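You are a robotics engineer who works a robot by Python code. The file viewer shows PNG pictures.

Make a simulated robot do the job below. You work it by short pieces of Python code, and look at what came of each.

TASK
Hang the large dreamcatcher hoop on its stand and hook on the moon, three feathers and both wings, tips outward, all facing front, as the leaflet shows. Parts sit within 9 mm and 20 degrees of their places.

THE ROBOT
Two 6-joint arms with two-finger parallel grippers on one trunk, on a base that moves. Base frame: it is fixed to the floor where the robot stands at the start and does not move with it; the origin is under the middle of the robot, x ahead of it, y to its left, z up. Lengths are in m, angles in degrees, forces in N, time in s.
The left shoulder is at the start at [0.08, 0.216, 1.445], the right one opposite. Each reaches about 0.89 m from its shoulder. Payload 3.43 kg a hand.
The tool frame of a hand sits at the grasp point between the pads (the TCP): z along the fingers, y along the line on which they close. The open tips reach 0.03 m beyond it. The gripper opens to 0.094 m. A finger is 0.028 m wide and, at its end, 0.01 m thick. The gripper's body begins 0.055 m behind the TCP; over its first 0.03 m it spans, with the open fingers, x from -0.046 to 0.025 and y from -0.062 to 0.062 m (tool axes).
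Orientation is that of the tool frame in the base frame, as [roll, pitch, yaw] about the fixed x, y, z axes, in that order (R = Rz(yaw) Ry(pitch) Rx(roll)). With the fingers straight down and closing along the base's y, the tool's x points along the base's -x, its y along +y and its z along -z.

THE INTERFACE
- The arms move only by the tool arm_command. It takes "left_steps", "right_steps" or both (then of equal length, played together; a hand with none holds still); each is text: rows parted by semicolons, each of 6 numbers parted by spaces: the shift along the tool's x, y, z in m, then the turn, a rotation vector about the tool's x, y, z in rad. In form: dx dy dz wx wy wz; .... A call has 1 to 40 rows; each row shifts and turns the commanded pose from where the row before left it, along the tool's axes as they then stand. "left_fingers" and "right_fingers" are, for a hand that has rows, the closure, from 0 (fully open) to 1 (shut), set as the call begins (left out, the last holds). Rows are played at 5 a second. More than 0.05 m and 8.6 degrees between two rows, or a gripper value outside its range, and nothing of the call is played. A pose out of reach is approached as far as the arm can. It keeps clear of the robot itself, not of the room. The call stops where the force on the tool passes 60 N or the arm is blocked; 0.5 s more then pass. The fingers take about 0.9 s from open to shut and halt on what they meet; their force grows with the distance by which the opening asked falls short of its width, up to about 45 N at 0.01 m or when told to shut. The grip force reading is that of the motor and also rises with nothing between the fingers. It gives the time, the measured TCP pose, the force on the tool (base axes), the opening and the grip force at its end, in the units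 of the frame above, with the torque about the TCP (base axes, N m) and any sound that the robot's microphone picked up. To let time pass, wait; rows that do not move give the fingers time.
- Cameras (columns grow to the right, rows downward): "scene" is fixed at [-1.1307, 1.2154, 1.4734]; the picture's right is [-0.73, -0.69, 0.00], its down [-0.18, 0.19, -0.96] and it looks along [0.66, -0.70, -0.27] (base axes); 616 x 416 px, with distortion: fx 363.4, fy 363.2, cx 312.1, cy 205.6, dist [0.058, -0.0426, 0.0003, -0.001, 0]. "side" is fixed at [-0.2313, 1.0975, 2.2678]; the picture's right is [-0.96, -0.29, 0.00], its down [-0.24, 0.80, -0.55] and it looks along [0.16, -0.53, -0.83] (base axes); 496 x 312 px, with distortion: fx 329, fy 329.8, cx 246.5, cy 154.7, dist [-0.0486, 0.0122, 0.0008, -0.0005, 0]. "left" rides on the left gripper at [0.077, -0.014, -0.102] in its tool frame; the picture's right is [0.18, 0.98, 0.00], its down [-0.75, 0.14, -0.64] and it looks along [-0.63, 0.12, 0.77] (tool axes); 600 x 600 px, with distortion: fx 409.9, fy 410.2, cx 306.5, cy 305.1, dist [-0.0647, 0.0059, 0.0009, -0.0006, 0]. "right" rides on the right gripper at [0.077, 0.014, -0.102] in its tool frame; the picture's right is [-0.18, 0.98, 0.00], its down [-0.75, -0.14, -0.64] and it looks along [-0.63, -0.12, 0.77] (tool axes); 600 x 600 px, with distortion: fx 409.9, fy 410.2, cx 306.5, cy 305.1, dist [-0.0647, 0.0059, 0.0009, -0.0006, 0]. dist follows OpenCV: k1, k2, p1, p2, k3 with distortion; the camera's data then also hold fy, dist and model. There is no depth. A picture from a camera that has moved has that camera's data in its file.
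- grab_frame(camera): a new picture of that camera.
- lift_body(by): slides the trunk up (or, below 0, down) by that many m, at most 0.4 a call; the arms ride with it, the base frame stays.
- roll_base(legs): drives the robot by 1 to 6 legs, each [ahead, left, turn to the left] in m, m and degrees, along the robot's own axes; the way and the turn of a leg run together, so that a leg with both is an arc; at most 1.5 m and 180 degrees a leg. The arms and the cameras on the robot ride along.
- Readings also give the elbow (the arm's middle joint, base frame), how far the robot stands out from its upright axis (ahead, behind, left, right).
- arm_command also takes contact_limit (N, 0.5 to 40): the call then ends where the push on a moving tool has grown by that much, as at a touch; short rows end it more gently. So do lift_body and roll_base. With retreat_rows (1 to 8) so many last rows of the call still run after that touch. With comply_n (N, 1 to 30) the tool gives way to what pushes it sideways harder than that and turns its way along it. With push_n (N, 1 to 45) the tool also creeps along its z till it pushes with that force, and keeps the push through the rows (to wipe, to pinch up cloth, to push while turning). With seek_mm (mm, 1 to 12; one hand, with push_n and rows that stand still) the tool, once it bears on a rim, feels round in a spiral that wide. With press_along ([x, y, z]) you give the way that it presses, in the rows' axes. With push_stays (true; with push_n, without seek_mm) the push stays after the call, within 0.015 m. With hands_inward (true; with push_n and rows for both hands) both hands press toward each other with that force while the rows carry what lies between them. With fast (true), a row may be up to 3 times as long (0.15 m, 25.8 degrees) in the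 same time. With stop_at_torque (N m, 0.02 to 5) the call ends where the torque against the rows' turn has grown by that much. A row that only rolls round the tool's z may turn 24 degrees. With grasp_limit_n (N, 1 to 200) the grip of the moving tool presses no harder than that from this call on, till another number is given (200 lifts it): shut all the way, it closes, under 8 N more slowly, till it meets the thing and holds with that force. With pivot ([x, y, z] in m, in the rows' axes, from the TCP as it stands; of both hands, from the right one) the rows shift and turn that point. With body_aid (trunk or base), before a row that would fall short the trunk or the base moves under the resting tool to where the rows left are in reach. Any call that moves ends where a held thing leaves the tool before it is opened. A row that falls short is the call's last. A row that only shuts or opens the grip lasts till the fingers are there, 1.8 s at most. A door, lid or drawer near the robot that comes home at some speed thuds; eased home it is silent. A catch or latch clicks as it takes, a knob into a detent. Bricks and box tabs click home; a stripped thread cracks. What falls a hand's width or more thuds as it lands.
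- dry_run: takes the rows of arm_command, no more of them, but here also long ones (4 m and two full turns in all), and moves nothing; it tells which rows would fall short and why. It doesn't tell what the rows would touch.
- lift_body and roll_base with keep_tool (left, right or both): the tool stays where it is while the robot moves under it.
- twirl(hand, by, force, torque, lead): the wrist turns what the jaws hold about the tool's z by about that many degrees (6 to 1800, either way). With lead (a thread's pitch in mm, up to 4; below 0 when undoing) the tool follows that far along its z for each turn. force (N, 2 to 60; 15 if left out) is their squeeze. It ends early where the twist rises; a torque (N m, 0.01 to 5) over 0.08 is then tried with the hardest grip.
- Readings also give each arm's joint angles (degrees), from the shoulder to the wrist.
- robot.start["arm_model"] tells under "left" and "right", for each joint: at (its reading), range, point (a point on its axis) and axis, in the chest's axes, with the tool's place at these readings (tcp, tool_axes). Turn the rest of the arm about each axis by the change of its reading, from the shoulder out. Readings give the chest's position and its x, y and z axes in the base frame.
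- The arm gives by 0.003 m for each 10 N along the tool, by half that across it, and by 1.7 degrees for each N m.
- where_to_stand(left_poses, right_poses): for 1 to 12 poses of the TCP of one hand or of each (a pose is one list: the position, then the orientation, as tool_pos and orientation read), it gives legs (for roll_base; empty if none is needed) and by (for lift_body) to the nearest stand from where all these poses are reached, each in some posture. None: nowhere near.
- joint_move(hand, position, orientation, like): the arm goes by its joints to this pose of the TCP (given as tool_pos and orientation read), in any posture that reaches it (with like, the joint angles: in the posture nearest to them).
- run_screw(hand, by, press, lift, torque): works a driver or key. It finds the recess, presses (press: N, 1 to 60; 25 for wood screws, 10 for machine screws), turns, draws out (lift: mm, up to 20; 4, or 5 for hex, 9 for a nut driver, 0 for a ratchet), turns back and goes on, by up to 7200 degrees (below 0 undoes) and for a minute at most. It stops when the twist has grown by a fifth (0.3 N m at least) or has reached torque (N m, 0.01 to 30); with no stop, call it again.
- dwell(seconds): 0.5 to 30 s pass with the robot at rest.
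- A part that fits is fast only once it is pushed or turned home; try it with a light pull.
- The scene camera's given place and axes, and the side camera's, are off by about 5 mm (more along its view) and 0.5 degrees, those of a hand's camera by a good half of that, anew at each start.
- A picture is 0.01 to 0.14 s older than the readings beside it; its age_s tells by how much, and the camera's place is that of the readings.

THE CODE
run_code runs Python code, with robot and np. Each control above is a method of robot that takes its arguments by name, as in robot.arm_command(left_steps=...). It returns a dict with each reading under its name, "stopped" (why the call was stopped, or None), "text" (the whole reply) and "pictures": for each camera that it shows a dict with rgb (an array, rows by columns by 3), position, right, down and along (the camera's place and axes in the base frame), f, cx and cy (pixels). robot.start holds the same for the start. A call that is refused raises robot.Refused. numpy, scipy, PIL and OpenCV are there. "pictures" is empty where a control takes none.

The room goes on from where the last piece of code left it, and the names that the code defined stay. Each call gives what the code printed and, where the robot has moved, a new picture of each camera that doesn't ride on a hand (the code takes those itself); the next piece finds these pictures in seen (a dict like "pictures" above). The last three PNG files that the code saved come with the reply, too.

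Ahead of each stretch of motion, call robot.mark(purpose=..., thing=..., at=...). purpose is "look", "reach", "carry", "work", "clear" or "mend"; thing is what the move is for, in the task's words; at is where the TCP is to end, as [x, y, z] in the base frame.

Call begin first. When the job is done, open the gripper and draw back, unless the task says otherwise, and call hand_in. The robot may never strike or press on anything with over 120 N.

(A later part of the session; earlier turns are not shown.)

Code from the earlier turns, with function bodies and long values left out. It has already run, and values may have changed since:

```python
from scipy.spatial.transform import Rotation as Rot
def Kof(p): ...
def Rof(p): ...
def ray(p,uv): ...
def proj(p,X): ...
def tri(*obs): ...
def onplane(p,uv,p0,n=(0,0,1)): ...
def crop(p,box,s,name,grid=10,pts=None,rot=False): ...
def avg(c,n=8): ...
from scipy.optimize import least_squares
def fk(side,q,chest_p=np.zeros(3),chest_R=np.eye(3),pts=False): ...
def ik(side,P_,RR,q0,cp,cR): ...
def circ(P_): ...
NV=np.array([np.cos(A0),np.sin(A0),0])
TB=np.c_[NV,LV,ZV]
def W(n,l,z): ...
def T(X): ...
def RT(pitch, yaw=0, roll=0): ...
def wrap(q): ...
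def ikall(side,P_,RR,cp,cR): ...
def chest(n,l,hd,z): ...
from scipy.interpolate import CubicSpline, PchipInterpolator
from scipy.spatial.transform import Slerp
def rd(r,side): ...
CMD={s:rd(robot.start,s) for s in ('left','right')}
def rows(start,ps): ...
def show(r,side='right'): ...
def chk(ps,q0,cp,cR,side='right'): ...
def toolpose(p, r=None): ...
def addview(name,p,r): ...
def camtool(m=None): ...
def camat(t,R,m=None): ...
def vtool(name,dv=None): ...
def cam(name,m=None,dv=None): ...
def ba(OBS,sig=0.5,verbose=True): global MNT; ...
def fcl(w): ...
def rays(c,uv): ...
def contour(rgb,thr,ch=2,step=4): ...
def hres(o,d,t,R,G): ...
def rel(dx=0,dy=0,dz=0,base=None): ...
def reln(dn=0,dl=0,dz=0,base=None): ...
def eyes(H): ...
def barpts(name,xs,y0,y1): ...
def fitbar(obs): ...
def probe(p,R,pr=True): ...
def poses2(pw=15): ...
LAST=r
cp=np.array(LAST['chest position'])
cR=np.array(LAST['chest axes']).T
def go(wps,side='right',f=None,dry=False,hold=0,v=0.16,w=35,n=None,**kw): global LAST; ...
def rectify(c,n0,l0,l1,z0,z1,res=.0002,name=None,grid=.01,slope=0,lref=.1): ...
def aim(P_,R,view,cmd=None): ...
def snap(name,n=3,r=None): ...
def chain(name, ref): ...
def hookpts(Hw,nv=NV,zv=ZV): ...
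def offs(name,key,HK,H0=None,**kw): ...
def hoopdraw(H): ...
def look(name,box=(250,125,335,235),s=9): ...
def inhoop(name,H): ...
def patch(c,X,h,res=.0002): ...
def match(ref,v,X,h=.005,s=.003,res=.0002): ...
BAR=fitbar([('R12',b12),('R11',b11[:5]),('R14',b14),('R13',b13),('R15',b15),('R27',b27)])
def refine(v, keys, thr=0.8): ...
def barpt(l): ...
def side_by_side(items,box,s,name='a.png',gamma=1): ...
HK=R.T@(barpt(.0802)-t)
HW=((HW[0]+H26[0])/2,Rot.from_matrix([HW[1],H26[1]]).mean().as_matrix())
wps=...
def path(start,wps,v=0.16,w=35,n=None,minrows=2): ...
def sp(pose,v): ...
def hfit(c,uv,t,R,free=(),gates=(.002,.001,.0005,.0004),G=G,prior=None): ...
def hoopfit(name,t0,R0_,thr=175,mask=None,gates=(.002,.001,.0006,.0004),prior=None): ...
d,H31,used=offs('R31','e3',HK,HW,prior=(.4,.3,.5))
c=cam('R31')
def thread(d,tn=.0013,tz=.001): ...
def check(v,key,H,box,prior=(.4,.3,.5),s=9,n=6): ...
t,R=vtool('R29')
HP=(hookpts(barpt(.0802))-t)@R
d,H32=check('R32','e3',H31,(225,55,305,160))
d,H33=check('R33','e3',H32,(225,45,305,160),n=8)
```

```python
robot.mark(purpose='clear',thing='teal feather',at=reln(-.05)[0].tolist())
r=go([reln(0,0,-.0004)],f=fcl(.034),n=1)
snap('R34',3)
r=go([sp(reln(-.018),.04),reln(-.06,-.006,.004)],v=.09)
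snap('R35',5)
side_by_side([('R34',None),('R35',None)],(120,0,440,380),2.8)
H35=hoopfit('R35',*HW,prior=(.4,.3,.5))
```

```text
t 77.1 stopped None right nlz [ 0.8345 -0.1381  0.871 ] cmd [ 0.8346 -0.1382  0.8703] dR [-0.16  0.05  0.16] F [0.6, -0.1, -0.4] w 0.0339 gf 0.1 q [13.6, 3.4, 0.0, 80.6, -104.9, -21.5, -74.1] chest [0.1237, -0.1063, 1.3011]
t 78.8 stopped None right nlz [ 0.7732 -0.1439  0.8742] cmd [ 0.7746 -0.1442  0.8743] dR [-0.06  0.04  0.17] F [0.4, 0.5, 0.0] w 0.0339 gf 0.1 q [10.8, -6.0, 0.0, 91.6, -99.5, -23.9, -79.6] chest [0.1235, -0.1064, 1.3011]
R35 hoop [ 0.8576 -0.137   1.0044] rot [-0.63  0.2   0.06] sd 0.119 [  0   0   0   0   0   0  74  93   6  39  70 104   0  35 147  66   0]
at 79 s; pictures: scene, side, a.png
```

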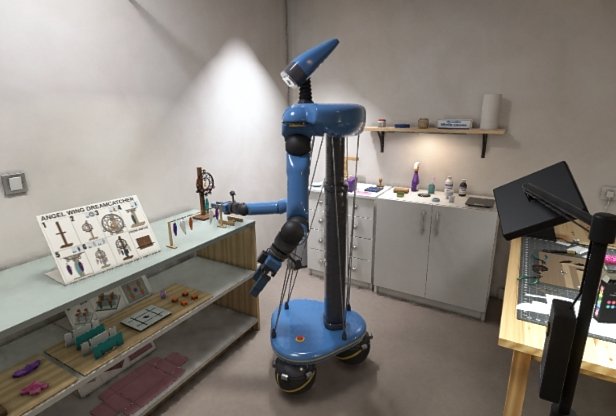

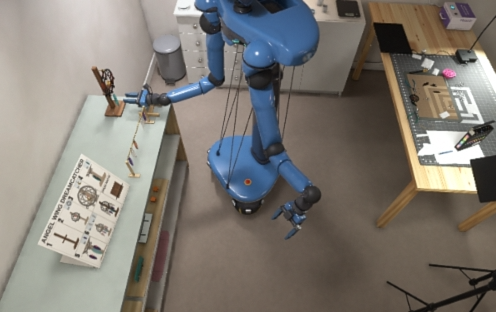

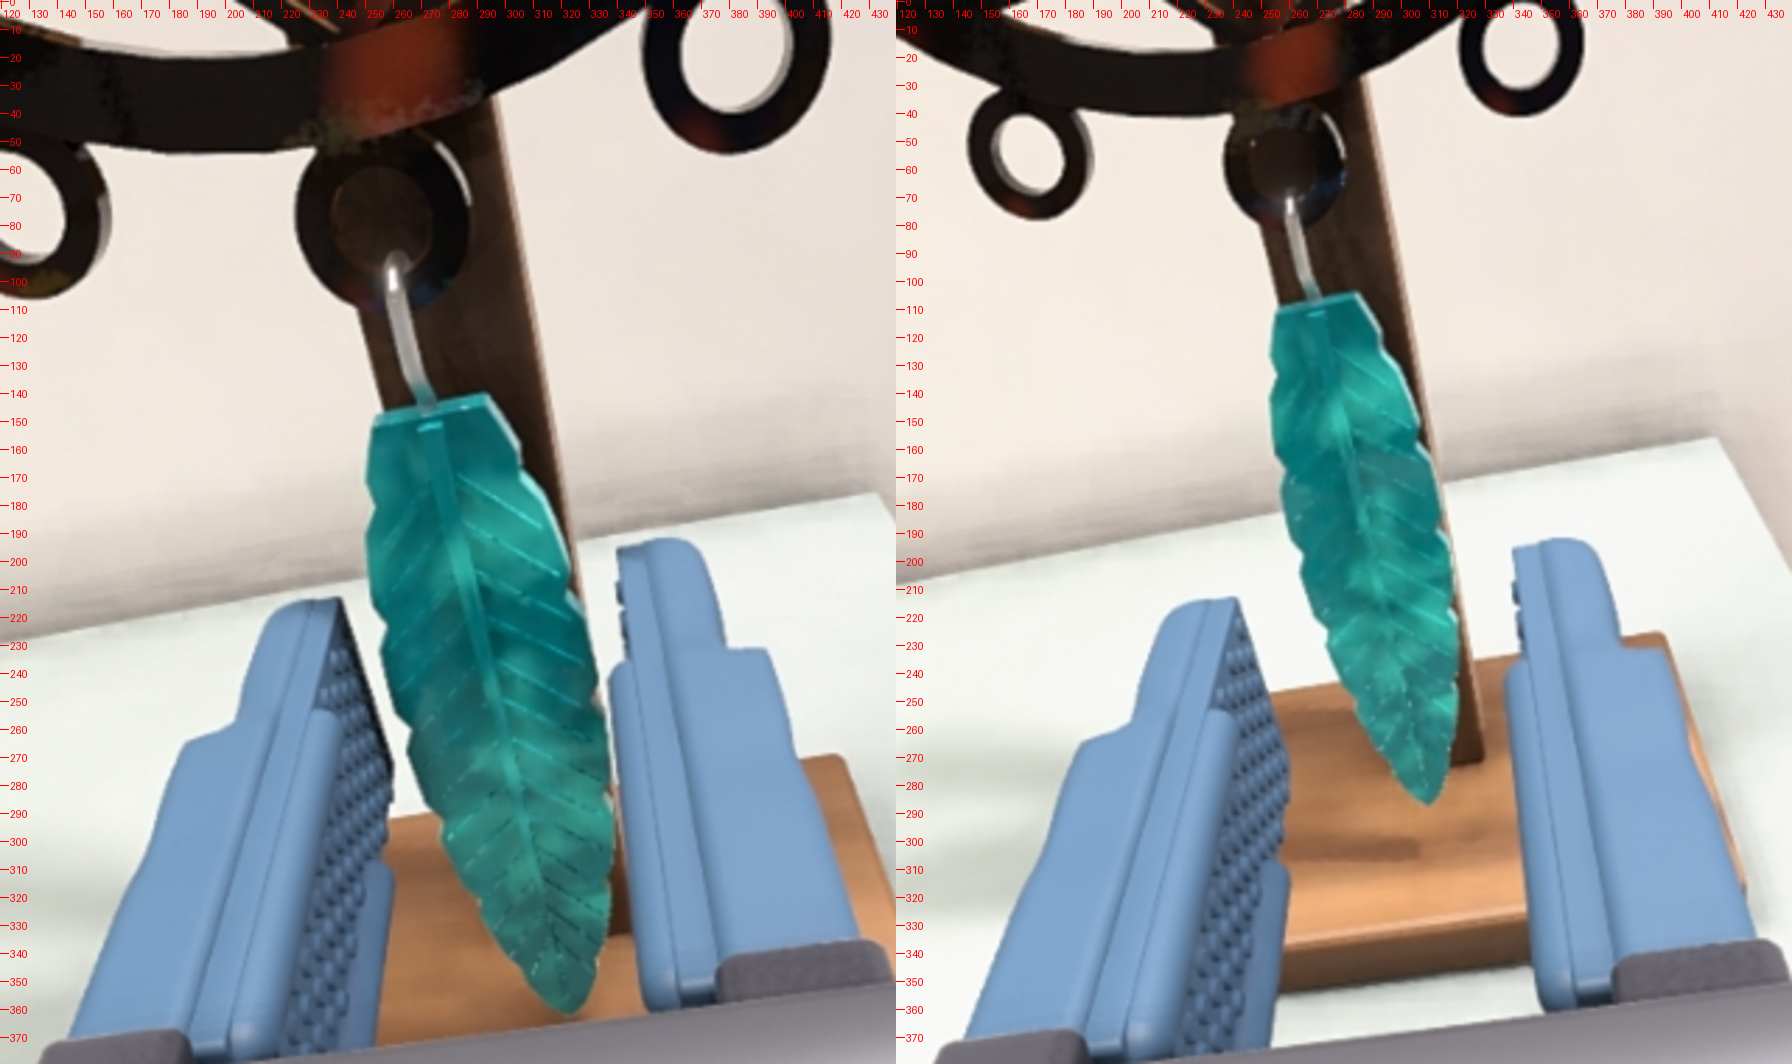

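```python
c=cam('R27')
for z in (.781,.786,.79): print(z,[T(onplane(c,u,z))[:2] for u in [(558,297),(570,305.5),(584,303)]])
c=cam('R12');print([T(onplane(c,u,W(.667,0,0),NV)) for u in [(572,138),(550,245),(531,336)]],[T(onplane(c,u,W(.654,0,0),NV)) for u in [(577,139),(576,127)]])
side_by_side([('R12',None),('R27',None),('R13',None)],(480,100,600,370),4)
```

```text
0.781 [array([ 0.6733, -0.0482]), array([ 0.6653, -0.051 ]), array([ 0.6657, -0.0588])]
0.786 [array([ 0.668 , -0.0447]), array([ 0.6603, -0.0475]), array([ 0.6606, -0.055 ])]
0.79 [array([ 0.6638, -0.042 ]), array([ 0.6562, -0.0446]), array([ 0.6566, -0.052 ])]
[array([ 0.667 , -0.0409,  0.914 ]), array([ 0.667 , -0.0408,  0.8703]), array([ 0.667 , -0.0414,  0.8181])] [array([ 0.654 , -0.0429,  0.9185]), array([ 0.654 , -0.042 ,  0.9222])]
at 79 s; pictures: a.png
```

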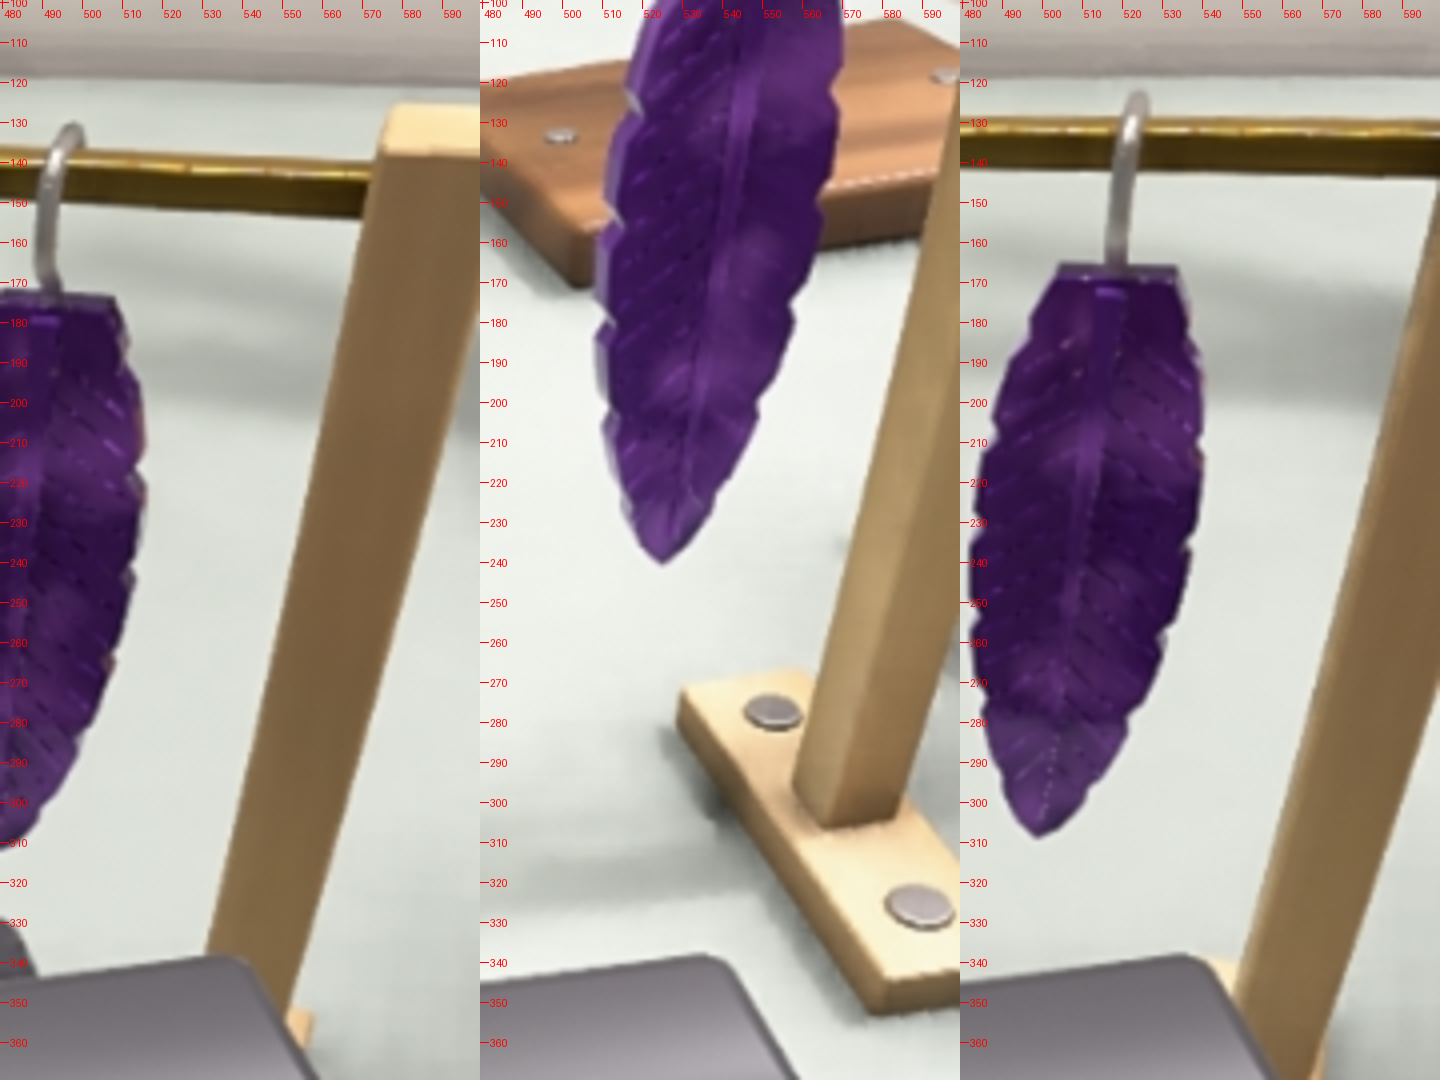

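```python
ct=camtool()
print([onplane(ct,u,np.array([.014,0,0]),(1,0,0)).round(4) for u in [(427.3,180.5),(445,177),(458,181),(477,212),(499,215),(520,243),(575,313)]])
robot.mark(purpose='reach',thing='purple feather',at=W(.6367,-.016,.874).tolist())
R_=CMD['right'][1]
r=go([(W(.67,-.147,.882),R_),(W(.605,-.115,.88),R_),(W(.597,-.05,.875),R_),(W(.607,-.017,.873),R_)],f=fcl(.0265),v=.14)
snap('R36',6);refine('R36',['wR notch','wR t2','pR tip'])
crop(cam('R36'),(0,0,600,400),2.5,'a.png',grid=20)
rectify(cam('R36'),BAR[0]-.0007,.055,-.06,.81,.925,.00012,'b.png',slope=BAR[2])
```

```text
[array([0.014 , 0.0474, 0.0293]), array([0.014 , 0.0535, 0.0298]), array([0.014 , 0.0565, 0.0253]), array([0.014 , 0.0559, 0.0039]), array([0.014 , 0.0609, 0.0005]), array([ 0.014 ,  0.0609, -0.0143]), array([ 0.014 ,  0.0615, -0.0412])]
t 81.8 stopped None right nlz [ 0.6066 -0.0147  0.8753] cmd [ 0.607 -0.017  0.873] dR [-0.06  0.33 -0.03] F [-0.2, 1.3, 0.8] w 0.0277 gf 0.1 q [-30.4, -11.3, 0.0, 96.2, -92.5, -64.7, -84.7] chest [0.1235, -0.1063, 1.3011]
R36 refined [ 0.6064 -0.0147  0.8746] dv [-0.52  0.57 -0.59] {'wR notch': [-0.2, -0.1], 'pR tip': [0.0, 0.1]} 11 bar pts
at 82 s; pictures: scene, side, a.png, b.png
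```

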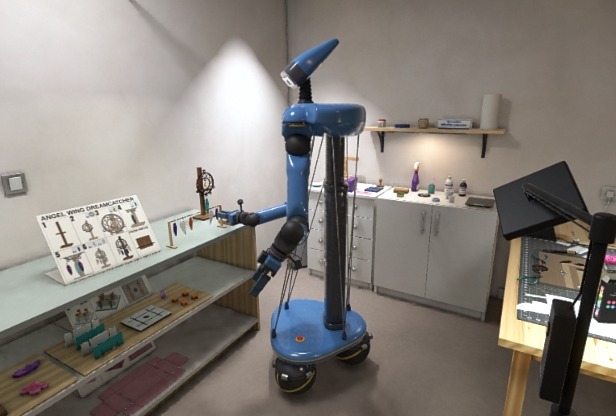

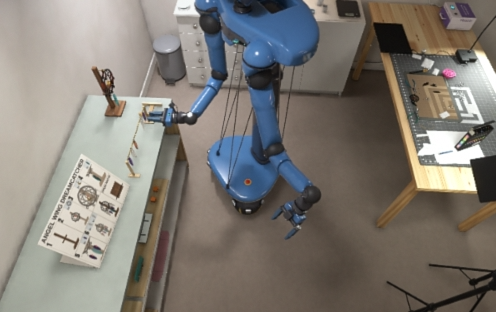

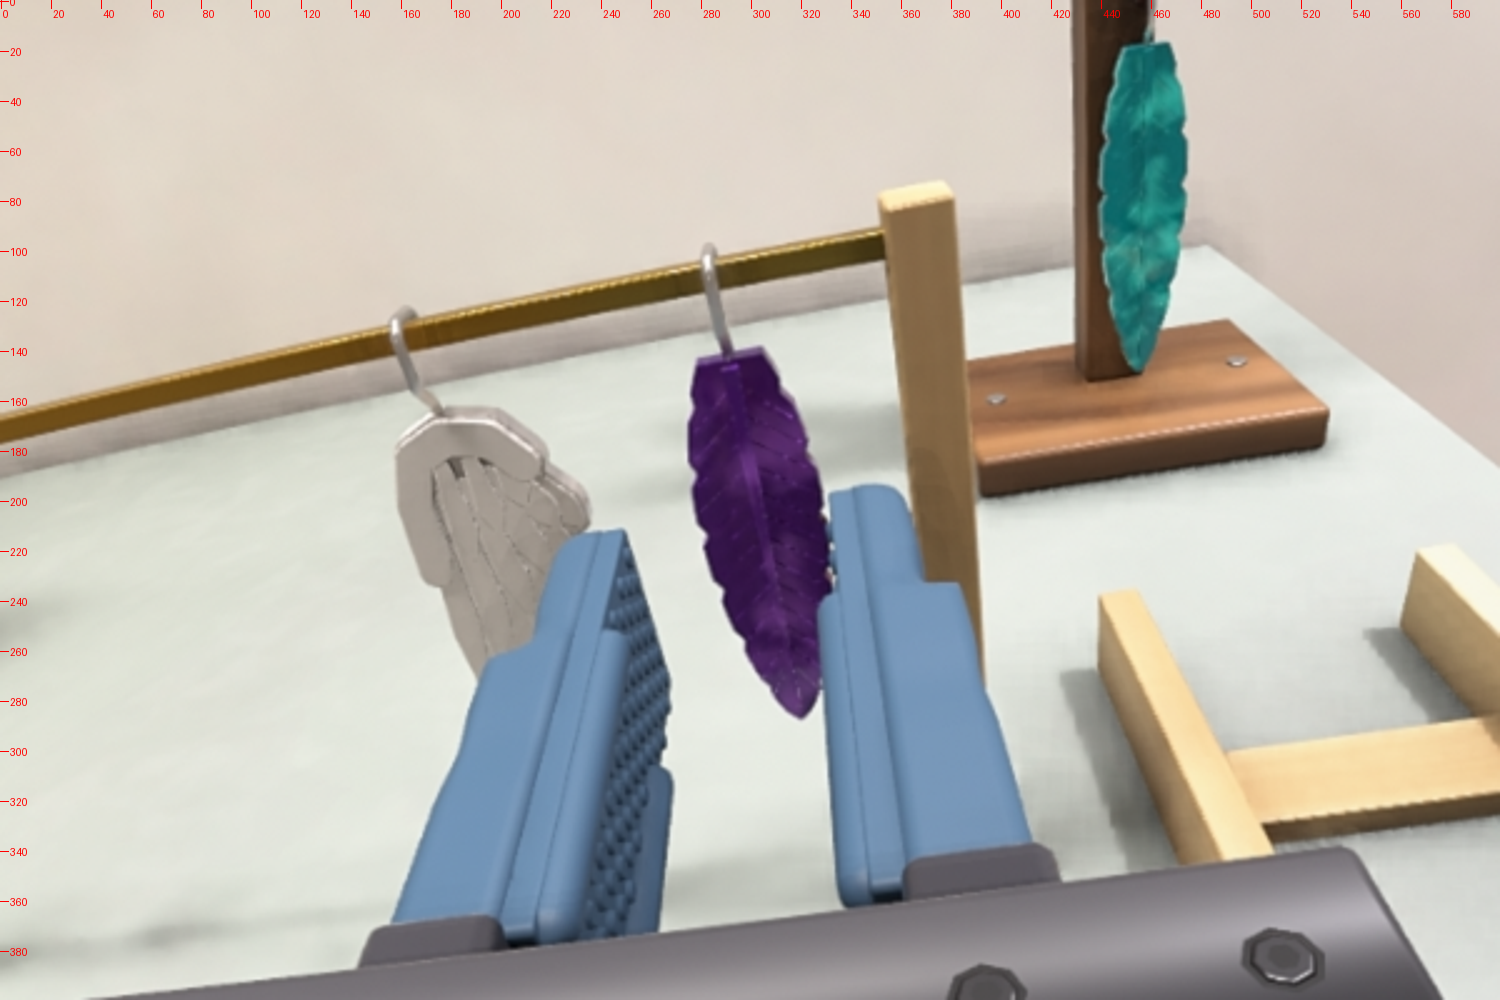

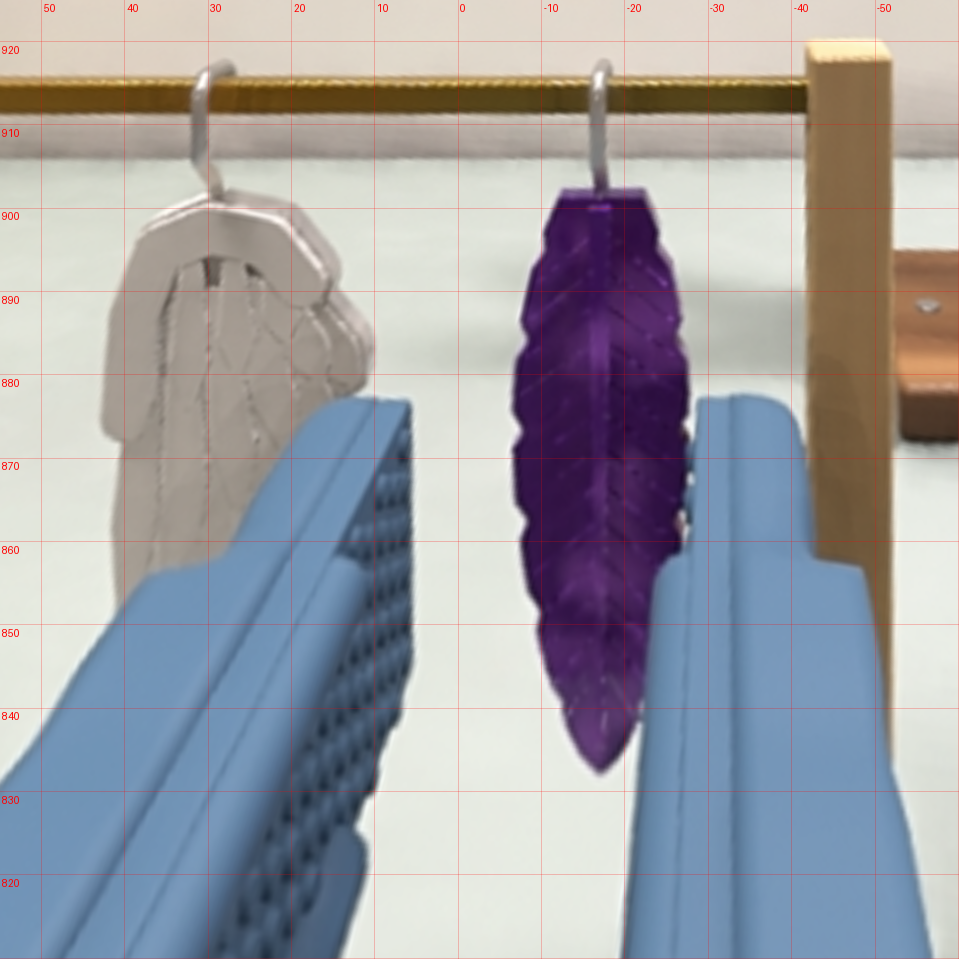

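```python
g=aim(W(.6602-.023,-.0166,.874),RT(0),'R36')
robot.mark(purpose='reach',thing='purple feather',at=g[0].tolist())
r=go([reln(-.018,base=g),g],v=.035)
snap('R37',4);refine('R37',['wR notch','wR t2','pR tip'])
t,R=vtool('R37');x=R.T@(W(.6602,-.017,.874)-t);print('axis in tool',x)
if abs(x[1])<.0013 and abs(x[2]-.023)<.002:
    r=go([CMD['right']],f=1.0,n=1,grasp_limit_n=10)
    snap('R38',6);refine('R38',['wR notch','wR t2'])
    pp=proj(cam('R38'),hookpts(barpt(-.0168)))
    side_by_side([('R37',None),('R38',None),('R38',pp)],(245,105,305,190),10)
    crop(cam('R38'),(0,0,600,400),2,'b.png',grid=20)
```

```text
t 84.0 stopped None right nlz [ 0.6259 -0.017   0.8725] cmd [ 0.6378 -0.0189  0.8724] dR [-1.06  0.38  0.1 ] F [-32.2, -6.7, -3.3] w 0.0309 gf 0.2 q [-26.5, -9.4, 0.0, 94.2, -92.6, -62.0, -84.1] chest [0.1204, -0.1076, 1.3003]
R37 refined [ 0.6265 -0.0168  0.8733] dv [-0.88  0.74  0.69] {'wR notch': [-0.4, 0.1], 'pR tip': [0.2, 0.1]} 4 bar pts
axis in tool [ 0.0007 -0.0004  0.0337]
at 84 s; pictures: scene, side
```

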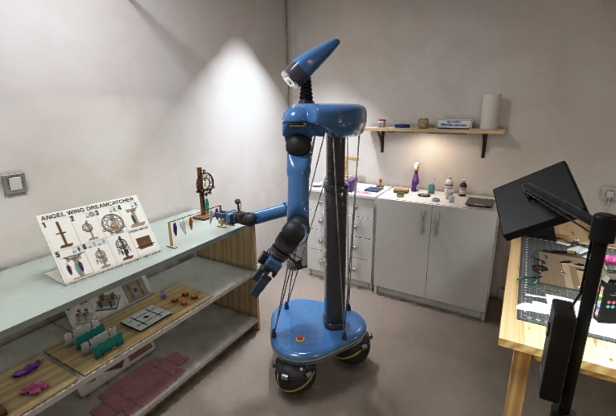

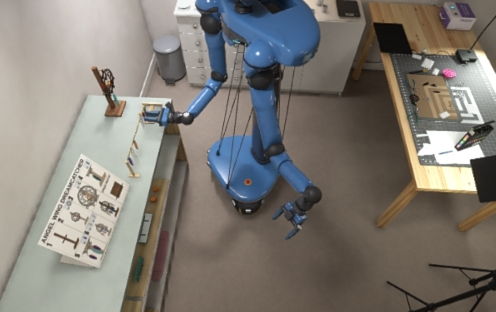

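```python
print(LAST['text'])
side_by_side([('R36',None),('R37',None)],(200,60,440,320),4)
```

```text
time: 84.0
left_tool_pos: [-0.2378, 0.5387, 0.9049]
left_orientation: [-179.8, 35.2, -132.0]
left_wrist_force: [0.1, 0.9, -0.2]
left_moment: [0.02, -0.02, -0.01]
left_gripper_width: 0.0939
left_gripper_force: 0.1
left_joint angles: [84.9, 23.4, 0.0, 89.6, 36.5, -105.9, -72.5]
left_elbow: [-0.1045, 0.2239, 0.9831]
right_tool_pos: [0.6114, 0.1349, 0.8725]
right_orientation: [-88.9, -89.9, -78.1]
right_wrist_force: [-32.2, -6.7, -3.3]
right_moment: [0.14, 0.16, -0.82]
right_gripper_width: 0.0309
right_gripper_force: 0.2
right_joint angles: [-26.5, -9.4, 0.0, 94.2, -92.6, -62.0, -84.1]
right_elbow: [0.3318, -0.2107, 0.936]
right joints allow a turn about the tool's z of: [250.0, -80.0]
trunk travel left (down, up): [-0.633, 0.207]
robot x, y, heading: [0.1239, -0.1099, 48.5]
stands out: [0.545, 0.383, 0.762, 0.362]
chest position: [0.1204, -0.1076, 1.3003]
chest axes: [[0.6665, 0.7455, 0.0023], [-0.7455, 0.6665, -0.0023], [-0.0032, -0.0002, 1.0]]
at 84 s; pictures: a.png
```

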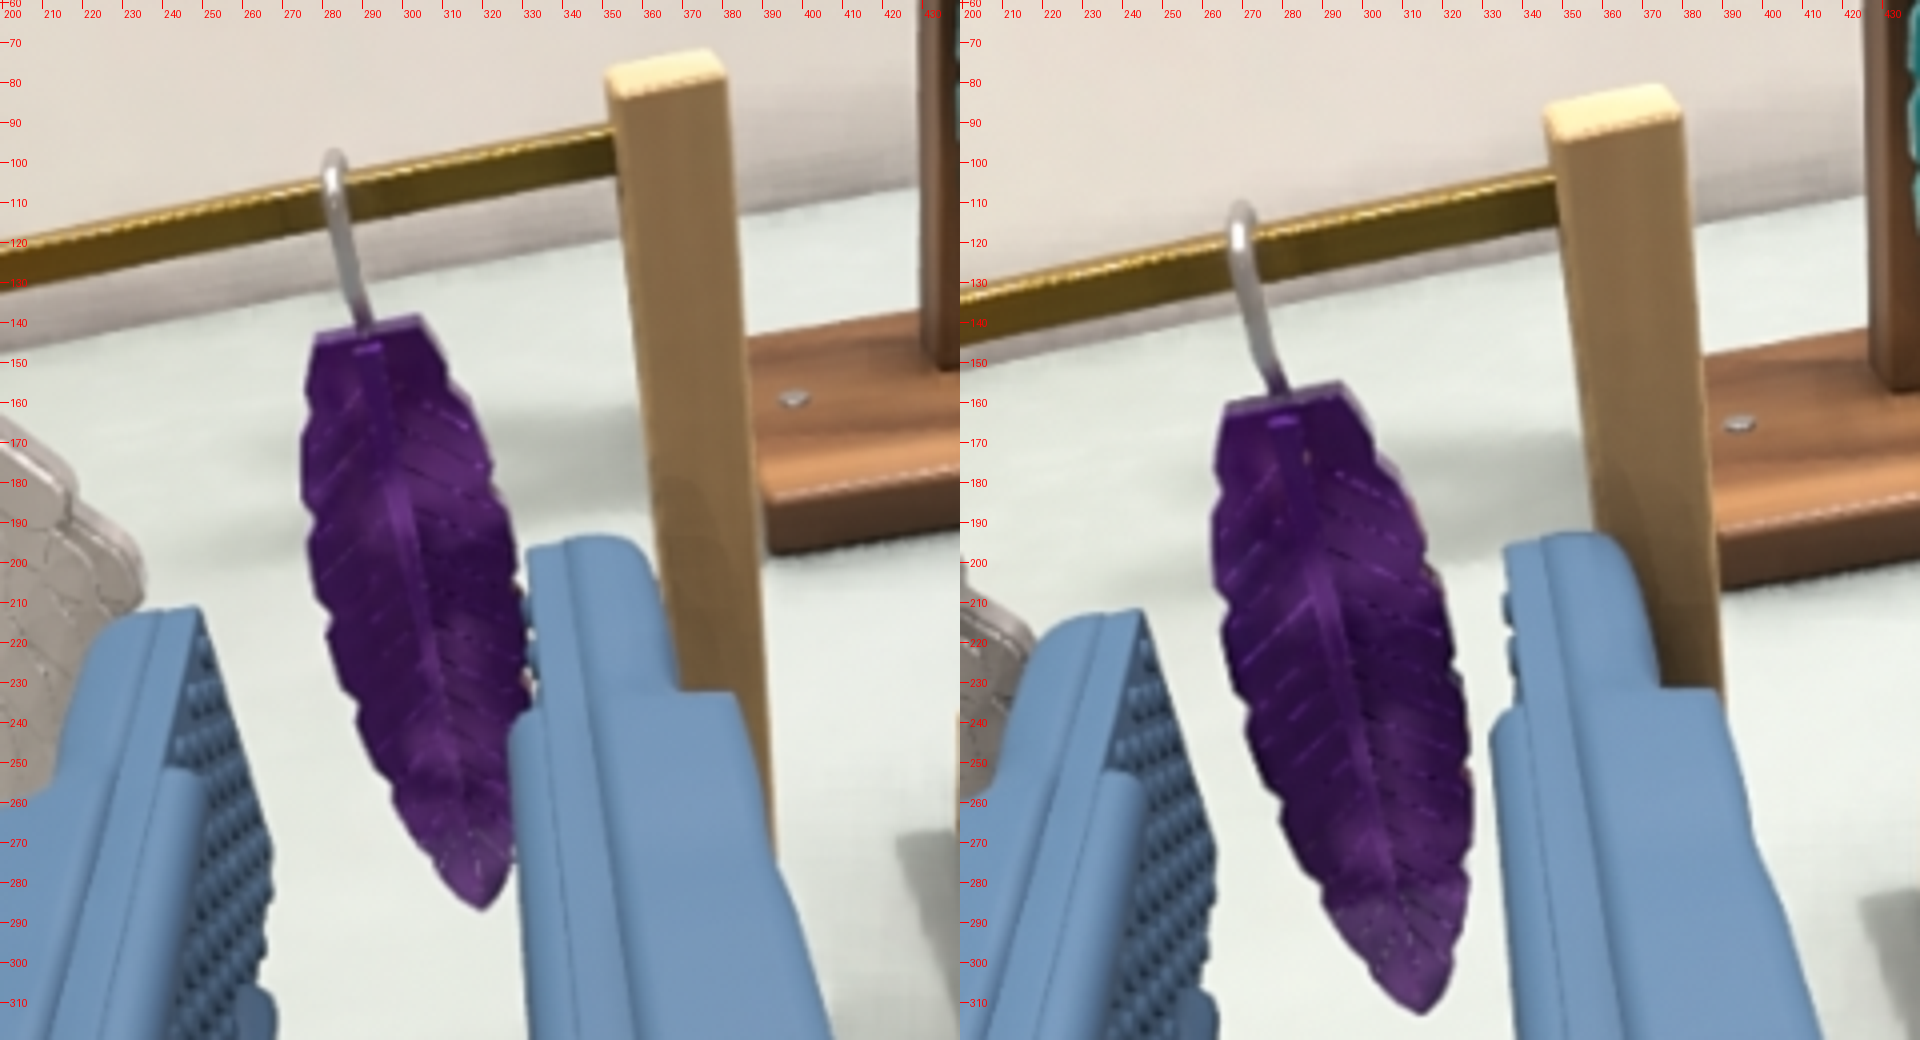

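```python
robot.mark(purpose='mend',thing='purple feather',at=reln(-.017,.0008)[0].tolist())
r=go([reln(-.017,.0008)],f=fcl(.025),v=.03,hold=2)
snap('R38',4);refine('R38',['wR notch','wR t2','pR tip'])
t,R=vtool('R38');x=R.T@(W(.6602,-.017,.874)-t);print('axis in tool',x)
rectify(cam('R38'),BAR[0]-.0007,.02,-.06,.82,.925,.0001,'b.png',slope=BAR[2],grid=.005)
```

```text
t 85.8 stopped None right nlz [ 0.6205 -0.0166  0.8736] cmd [ 0.6208 -0.0181  0.8724] dR [-0.16  0.18  0.  ] F [-0.3, 0.4, 0.0] w 0.0253 gf 0.1 q [-27.8, -10.4, 0.0, 95.6, -92.3, -62.2, -84.7] chest [0.1235, -0.1063, 1.3005]
R38 refined [ 0.62   -0.016   0.8741] dv [-0.95  0.87  0.16] {'wR notch': [-0.3, 0.1], 'pR tip': [0.1, 0.1]} 1 bar pts
axis in tool [-0.      0.001   0.0402]
at 86 s; pictures: scene, side, b.png
```

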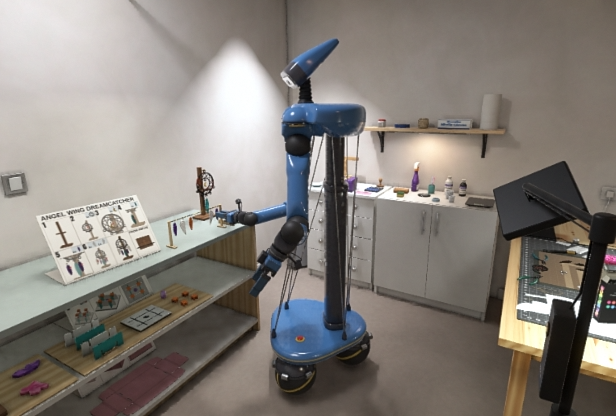

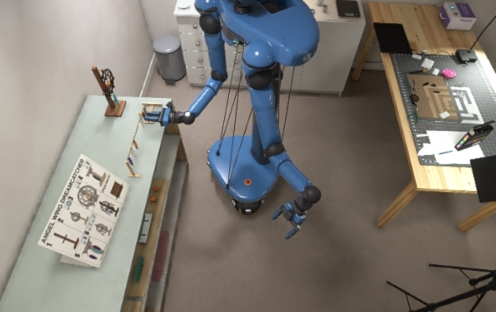

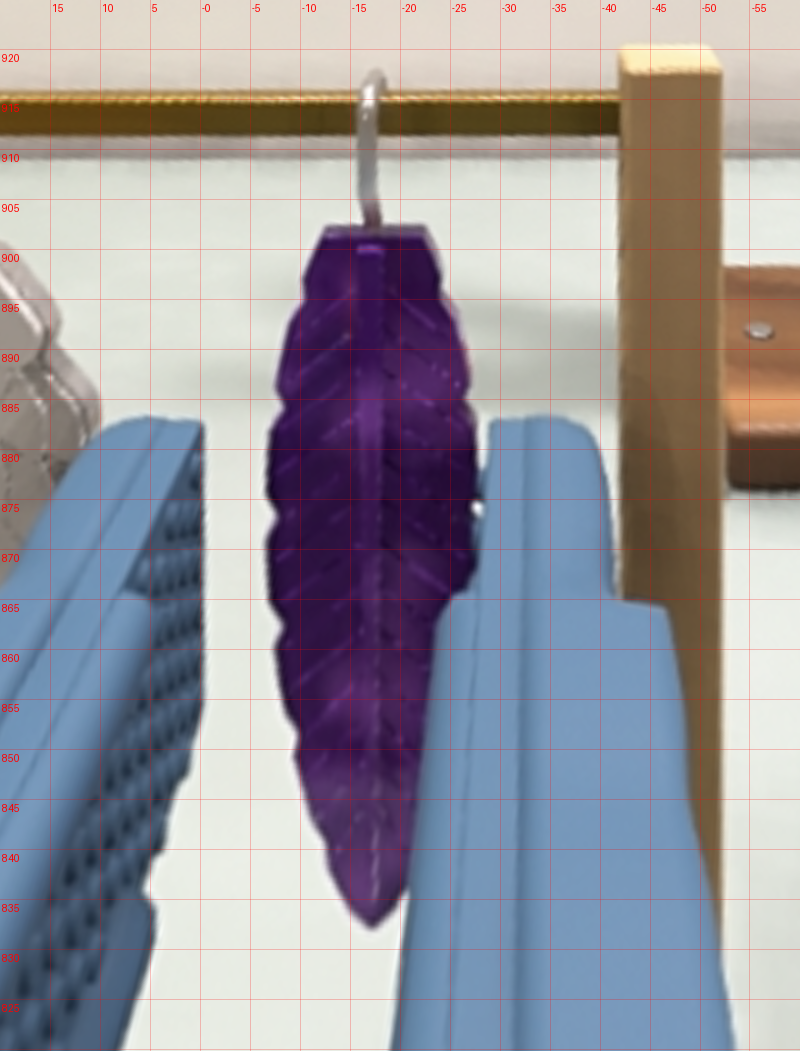

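```python
g=reln(.0172,-.0003,0)
robot.mark(purpose='reach',thing='purple feather',at=g[0].tolist())
r=go([g],v=.02,contact_limit=3)
snap('R39',4);refine('R39',['wR notch','wR t2','pR tip'])
t,R=vtool('R39');x=R.T@(W(.6602,-.017,.874)-t);print('axis in tool',x)
side_by_side([('R38',None),('R39',None)],(200,60,440,360),3.5)
```

```text
t 87.7 stopped None right nlz [ 0.6376 -0.0174  0.8729] cmd [ 0.638  -0.0184  0.8724] dR [-0.16  0.18  0.02] F [0.1, -0.2, -1.0] w 0.0253 gf 0.1 q [-24.7, -9.2, 0.0, 94.4, -92.6, -59.1, -84.5] chest [0.1236, -0.1063, 1.3005]
R39 refined [ 0.6375 -0.0167  0.8733] dv [-0.24  1.16  0.35] {'wR notch': [-0.5, -0.1], 'pR tip': [0.2, -0.0]} 15 bar pts
axis in tool [0.0008 0.0002 0.0227]
at 88 s; pictures: scene, side, a.png
```

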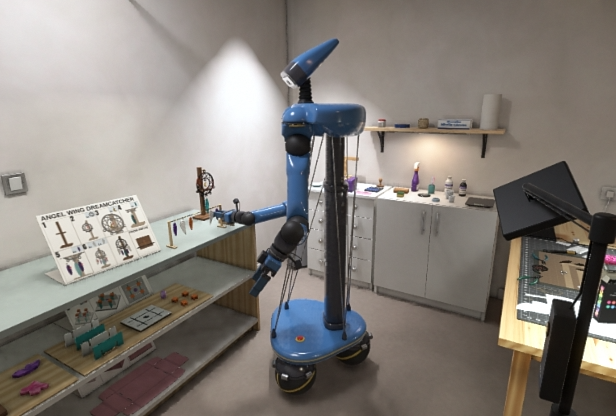

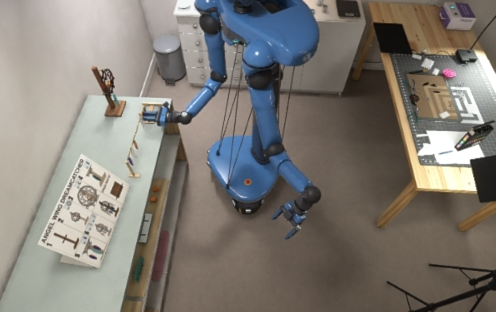

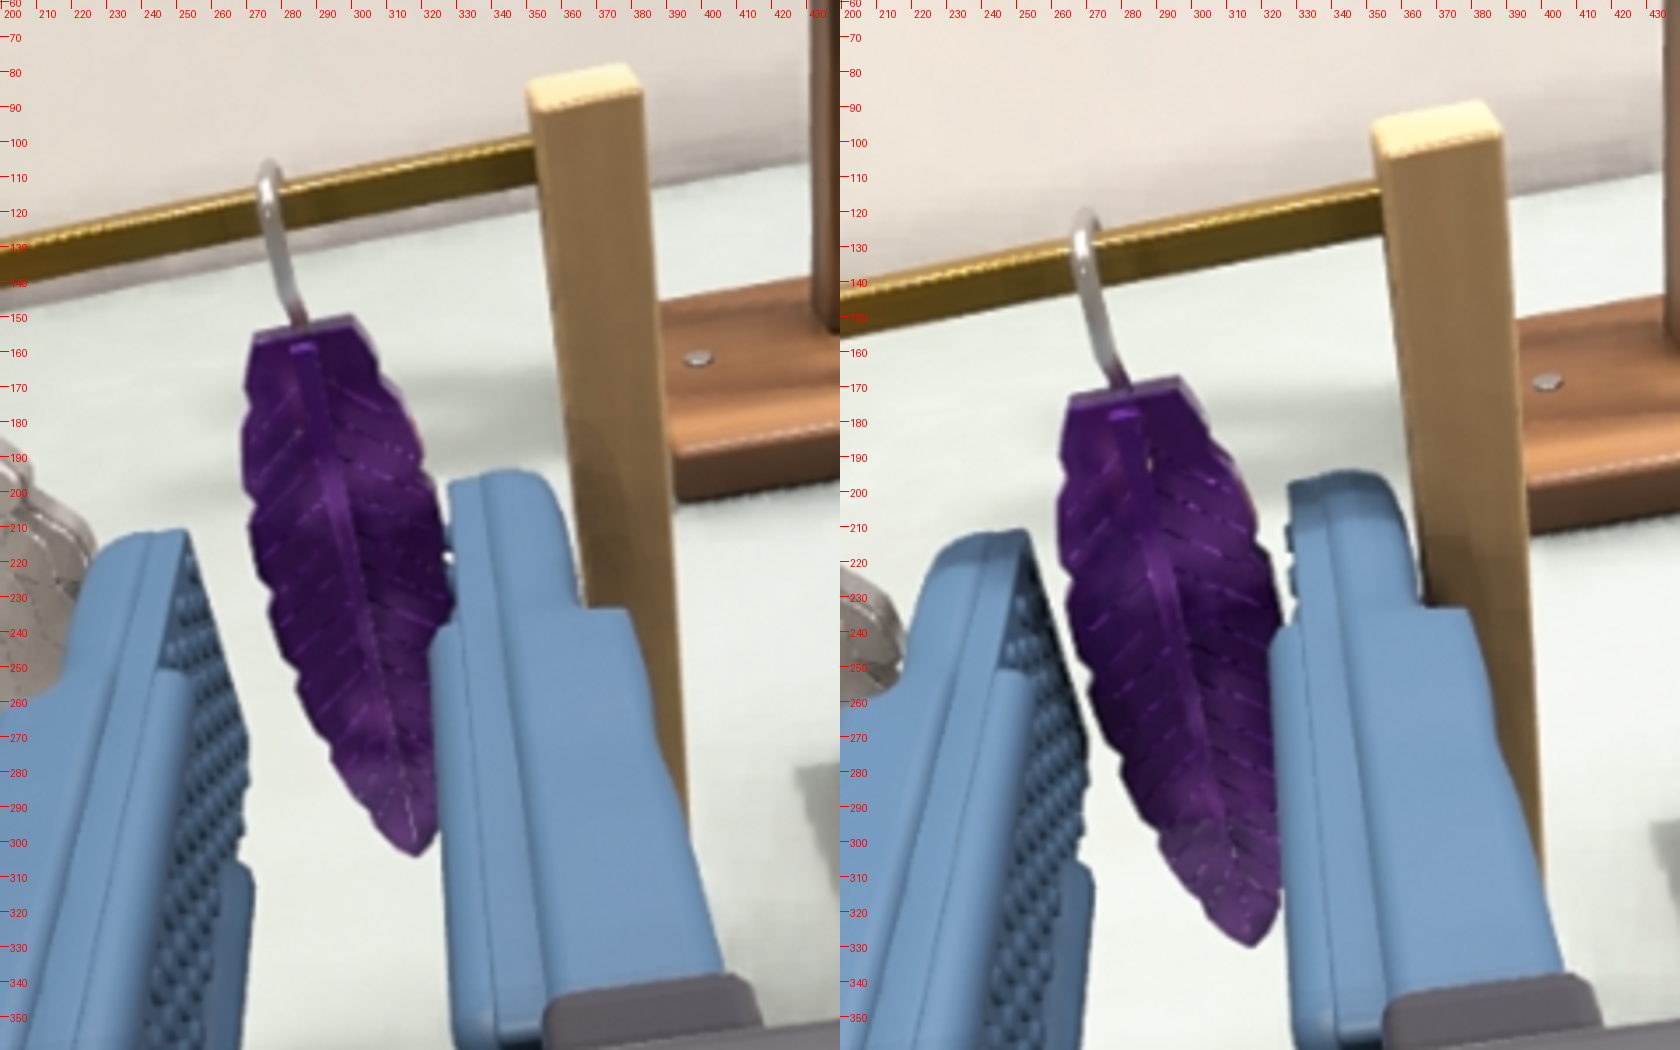

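```python
r=go([CMD['right']],f=1.0,n=1,grasp_limit_n=10)
snap('R40',6);refine('R40',['wR notch','wR t2'])
robot.mark(purpose='carry',thing='purple feather',at=W(.835,-.173,.889).tolist())
r=go([reln(0,0,.006)],v=.02)
snap('R41',6);refine('R41',['wR notch','wR t2'])
pp=proj(cam('R40'),hookpts(barpt(-.0170)))
side_by_side([('R39',None),('R40',pp),('R41',None)],(245,105,305,190),10)
```

```text
t 88.7 stopped None right nlz [ 0.6372 -0.0177  0.8736] cmd [ 0.638  -0.0184  0.8724] dR [-0.06  0.18  0.  ] F [0.5, -0.5, 0.0] w 0.0209 gf 8.2 q [-24.8, -9.1, 0.0, 94.3, -92.6, -59.2, -84.6] chest [0.1236, -0.1063, 1.3005]
R40 refined [ 0.6376 -0.0161  0.8734] dv [-0.08  0.98 -0.11] {'wR notch': [-0.2, -0.2]} 15 bar pts
t 89.6 stopped None right nlz [ 0.6388 -0.0153  0.8783] cmd [ 0.638  -0.0184  0.8784] dR [-0.16  0.18 -0.01] F [-0.4, -0.4, -0.2] w 0.0209 gf 7.5 q [-24.8, -9.2, 0.0, 95.5, -91.9, -59.2, -85.8] chest [0.1237, -0.1063, 1.3005]
R41 refined [ 0.6387 -0.0152  0.8786] dv [-0.34  0.47 -0.12] {'wR notch': [-0.1, 0.1]} 2 bar pts
at 90 s; pictures: scene, side, a.png
```

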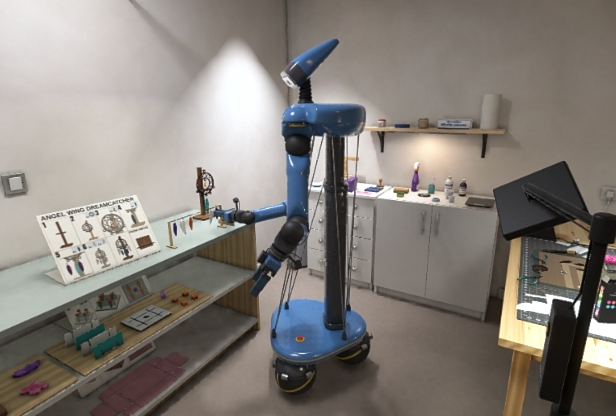

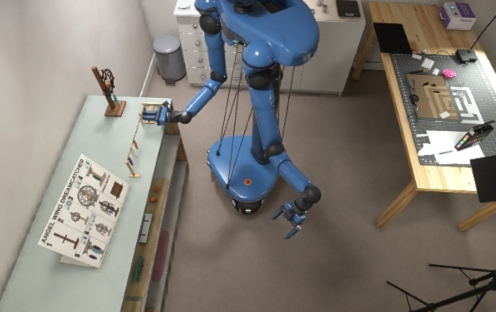

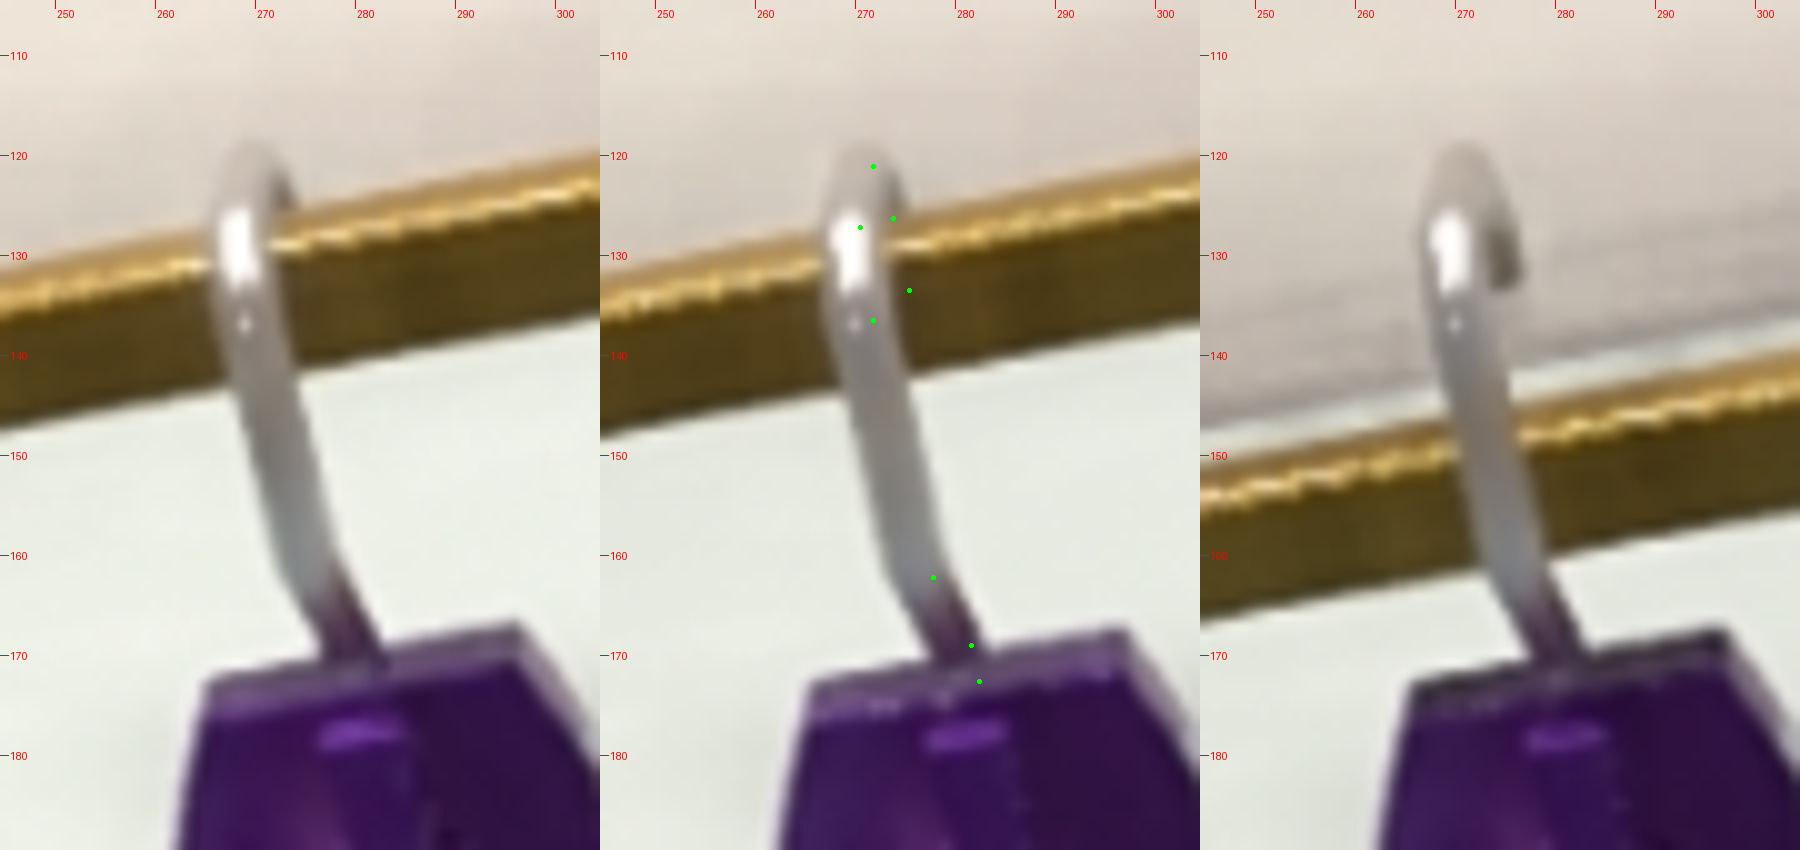

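```python
t,R=vtool('R40');HK=R.T@(barpt(-.0166)-t);HP=(hookpts(barpt(-.0166))-t)@R;print(HK)
HW=(np.mean([H31[0],H32[0],H33[0],H35[0]],0),H35[1])
E=eyes(HW)['e2'];print(T(E))
Rp=RT(0,0,-4)
pre=aim(E+W(-.025,0,-.001)-Rp@HK,Rp,'R41');print(T(pre[0]))
R_=CMD['right'][1]
wps=[sp(reln(-.012,0,.0007),.025),sp(reln(-.034,0,.003),.07),(W(.598,-.06,.888),R_),(W(.615,-.135,.893),R_),(W(.69,-.172,.896),pre[1]),reln(-.035,0,.001,base=pre),sp(pre,.08)]
ps=go(wps,dry=True,v=.14)
print(chk(ps,LAST['right_joint angles'],cp,cR)[::3].round())
r=go(wps,v=.14)
d,H42=check('R42','e2',HW,(235,70,315,180))
crop(cam('R42'),(0,0,600,400),2,'b.png',grid=20)
```

```text
[0.04   0.0005 0.0223]
[ 0.8574 -0.1725  0.9355]
[ 0.8094 -0.178   0.8943]
19 rows every row is in reach
[[-25. -10.  96. -92. -59. -86.   0.]
 [-28. -11.  97. -92. -62. -86.   0.]
 [-27. -20. 106. -92. -61. -86.   0.]
 [ -9. -27. 111. -95. -43. -83.   0.]
 [ 10. -19. 107. -95. -24. -88.   0.]
 [ 17.  -8.  97. -92. -17. -92.   0.]
 [ 19.  -3.  92. -93. -15. -91.   0.]]
t 93.7 stopped None right nlz [ 0.8087 -0.1772  0.8959] cmd [ 0.8094 -0.178   0.8943] dR [0.11 0.01 0.1 ] F [-0.1, -0.6, 0.6] w 0.0209 gf 7.6 q [18.8, -3.2, 0.0, 92.5, -92.1, -15.2, -91.8] chest [0.1238, -0.1063, 1.3005]
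R42 hoop [ 0.8577 -0.137   1.0049] rot [-0.42  0.44  0.12] sd 0.127 [  0   0   0   0  25  61  78 117  34  55  68 102   0   0 213 144  41]
eyelet [ 0.858  -0.1722  0.9356] minus hook ref (mm n,l,z) [26.36  2.83 -0.39]
at 94 s; pictures: scene, side, a.png, b.png
```

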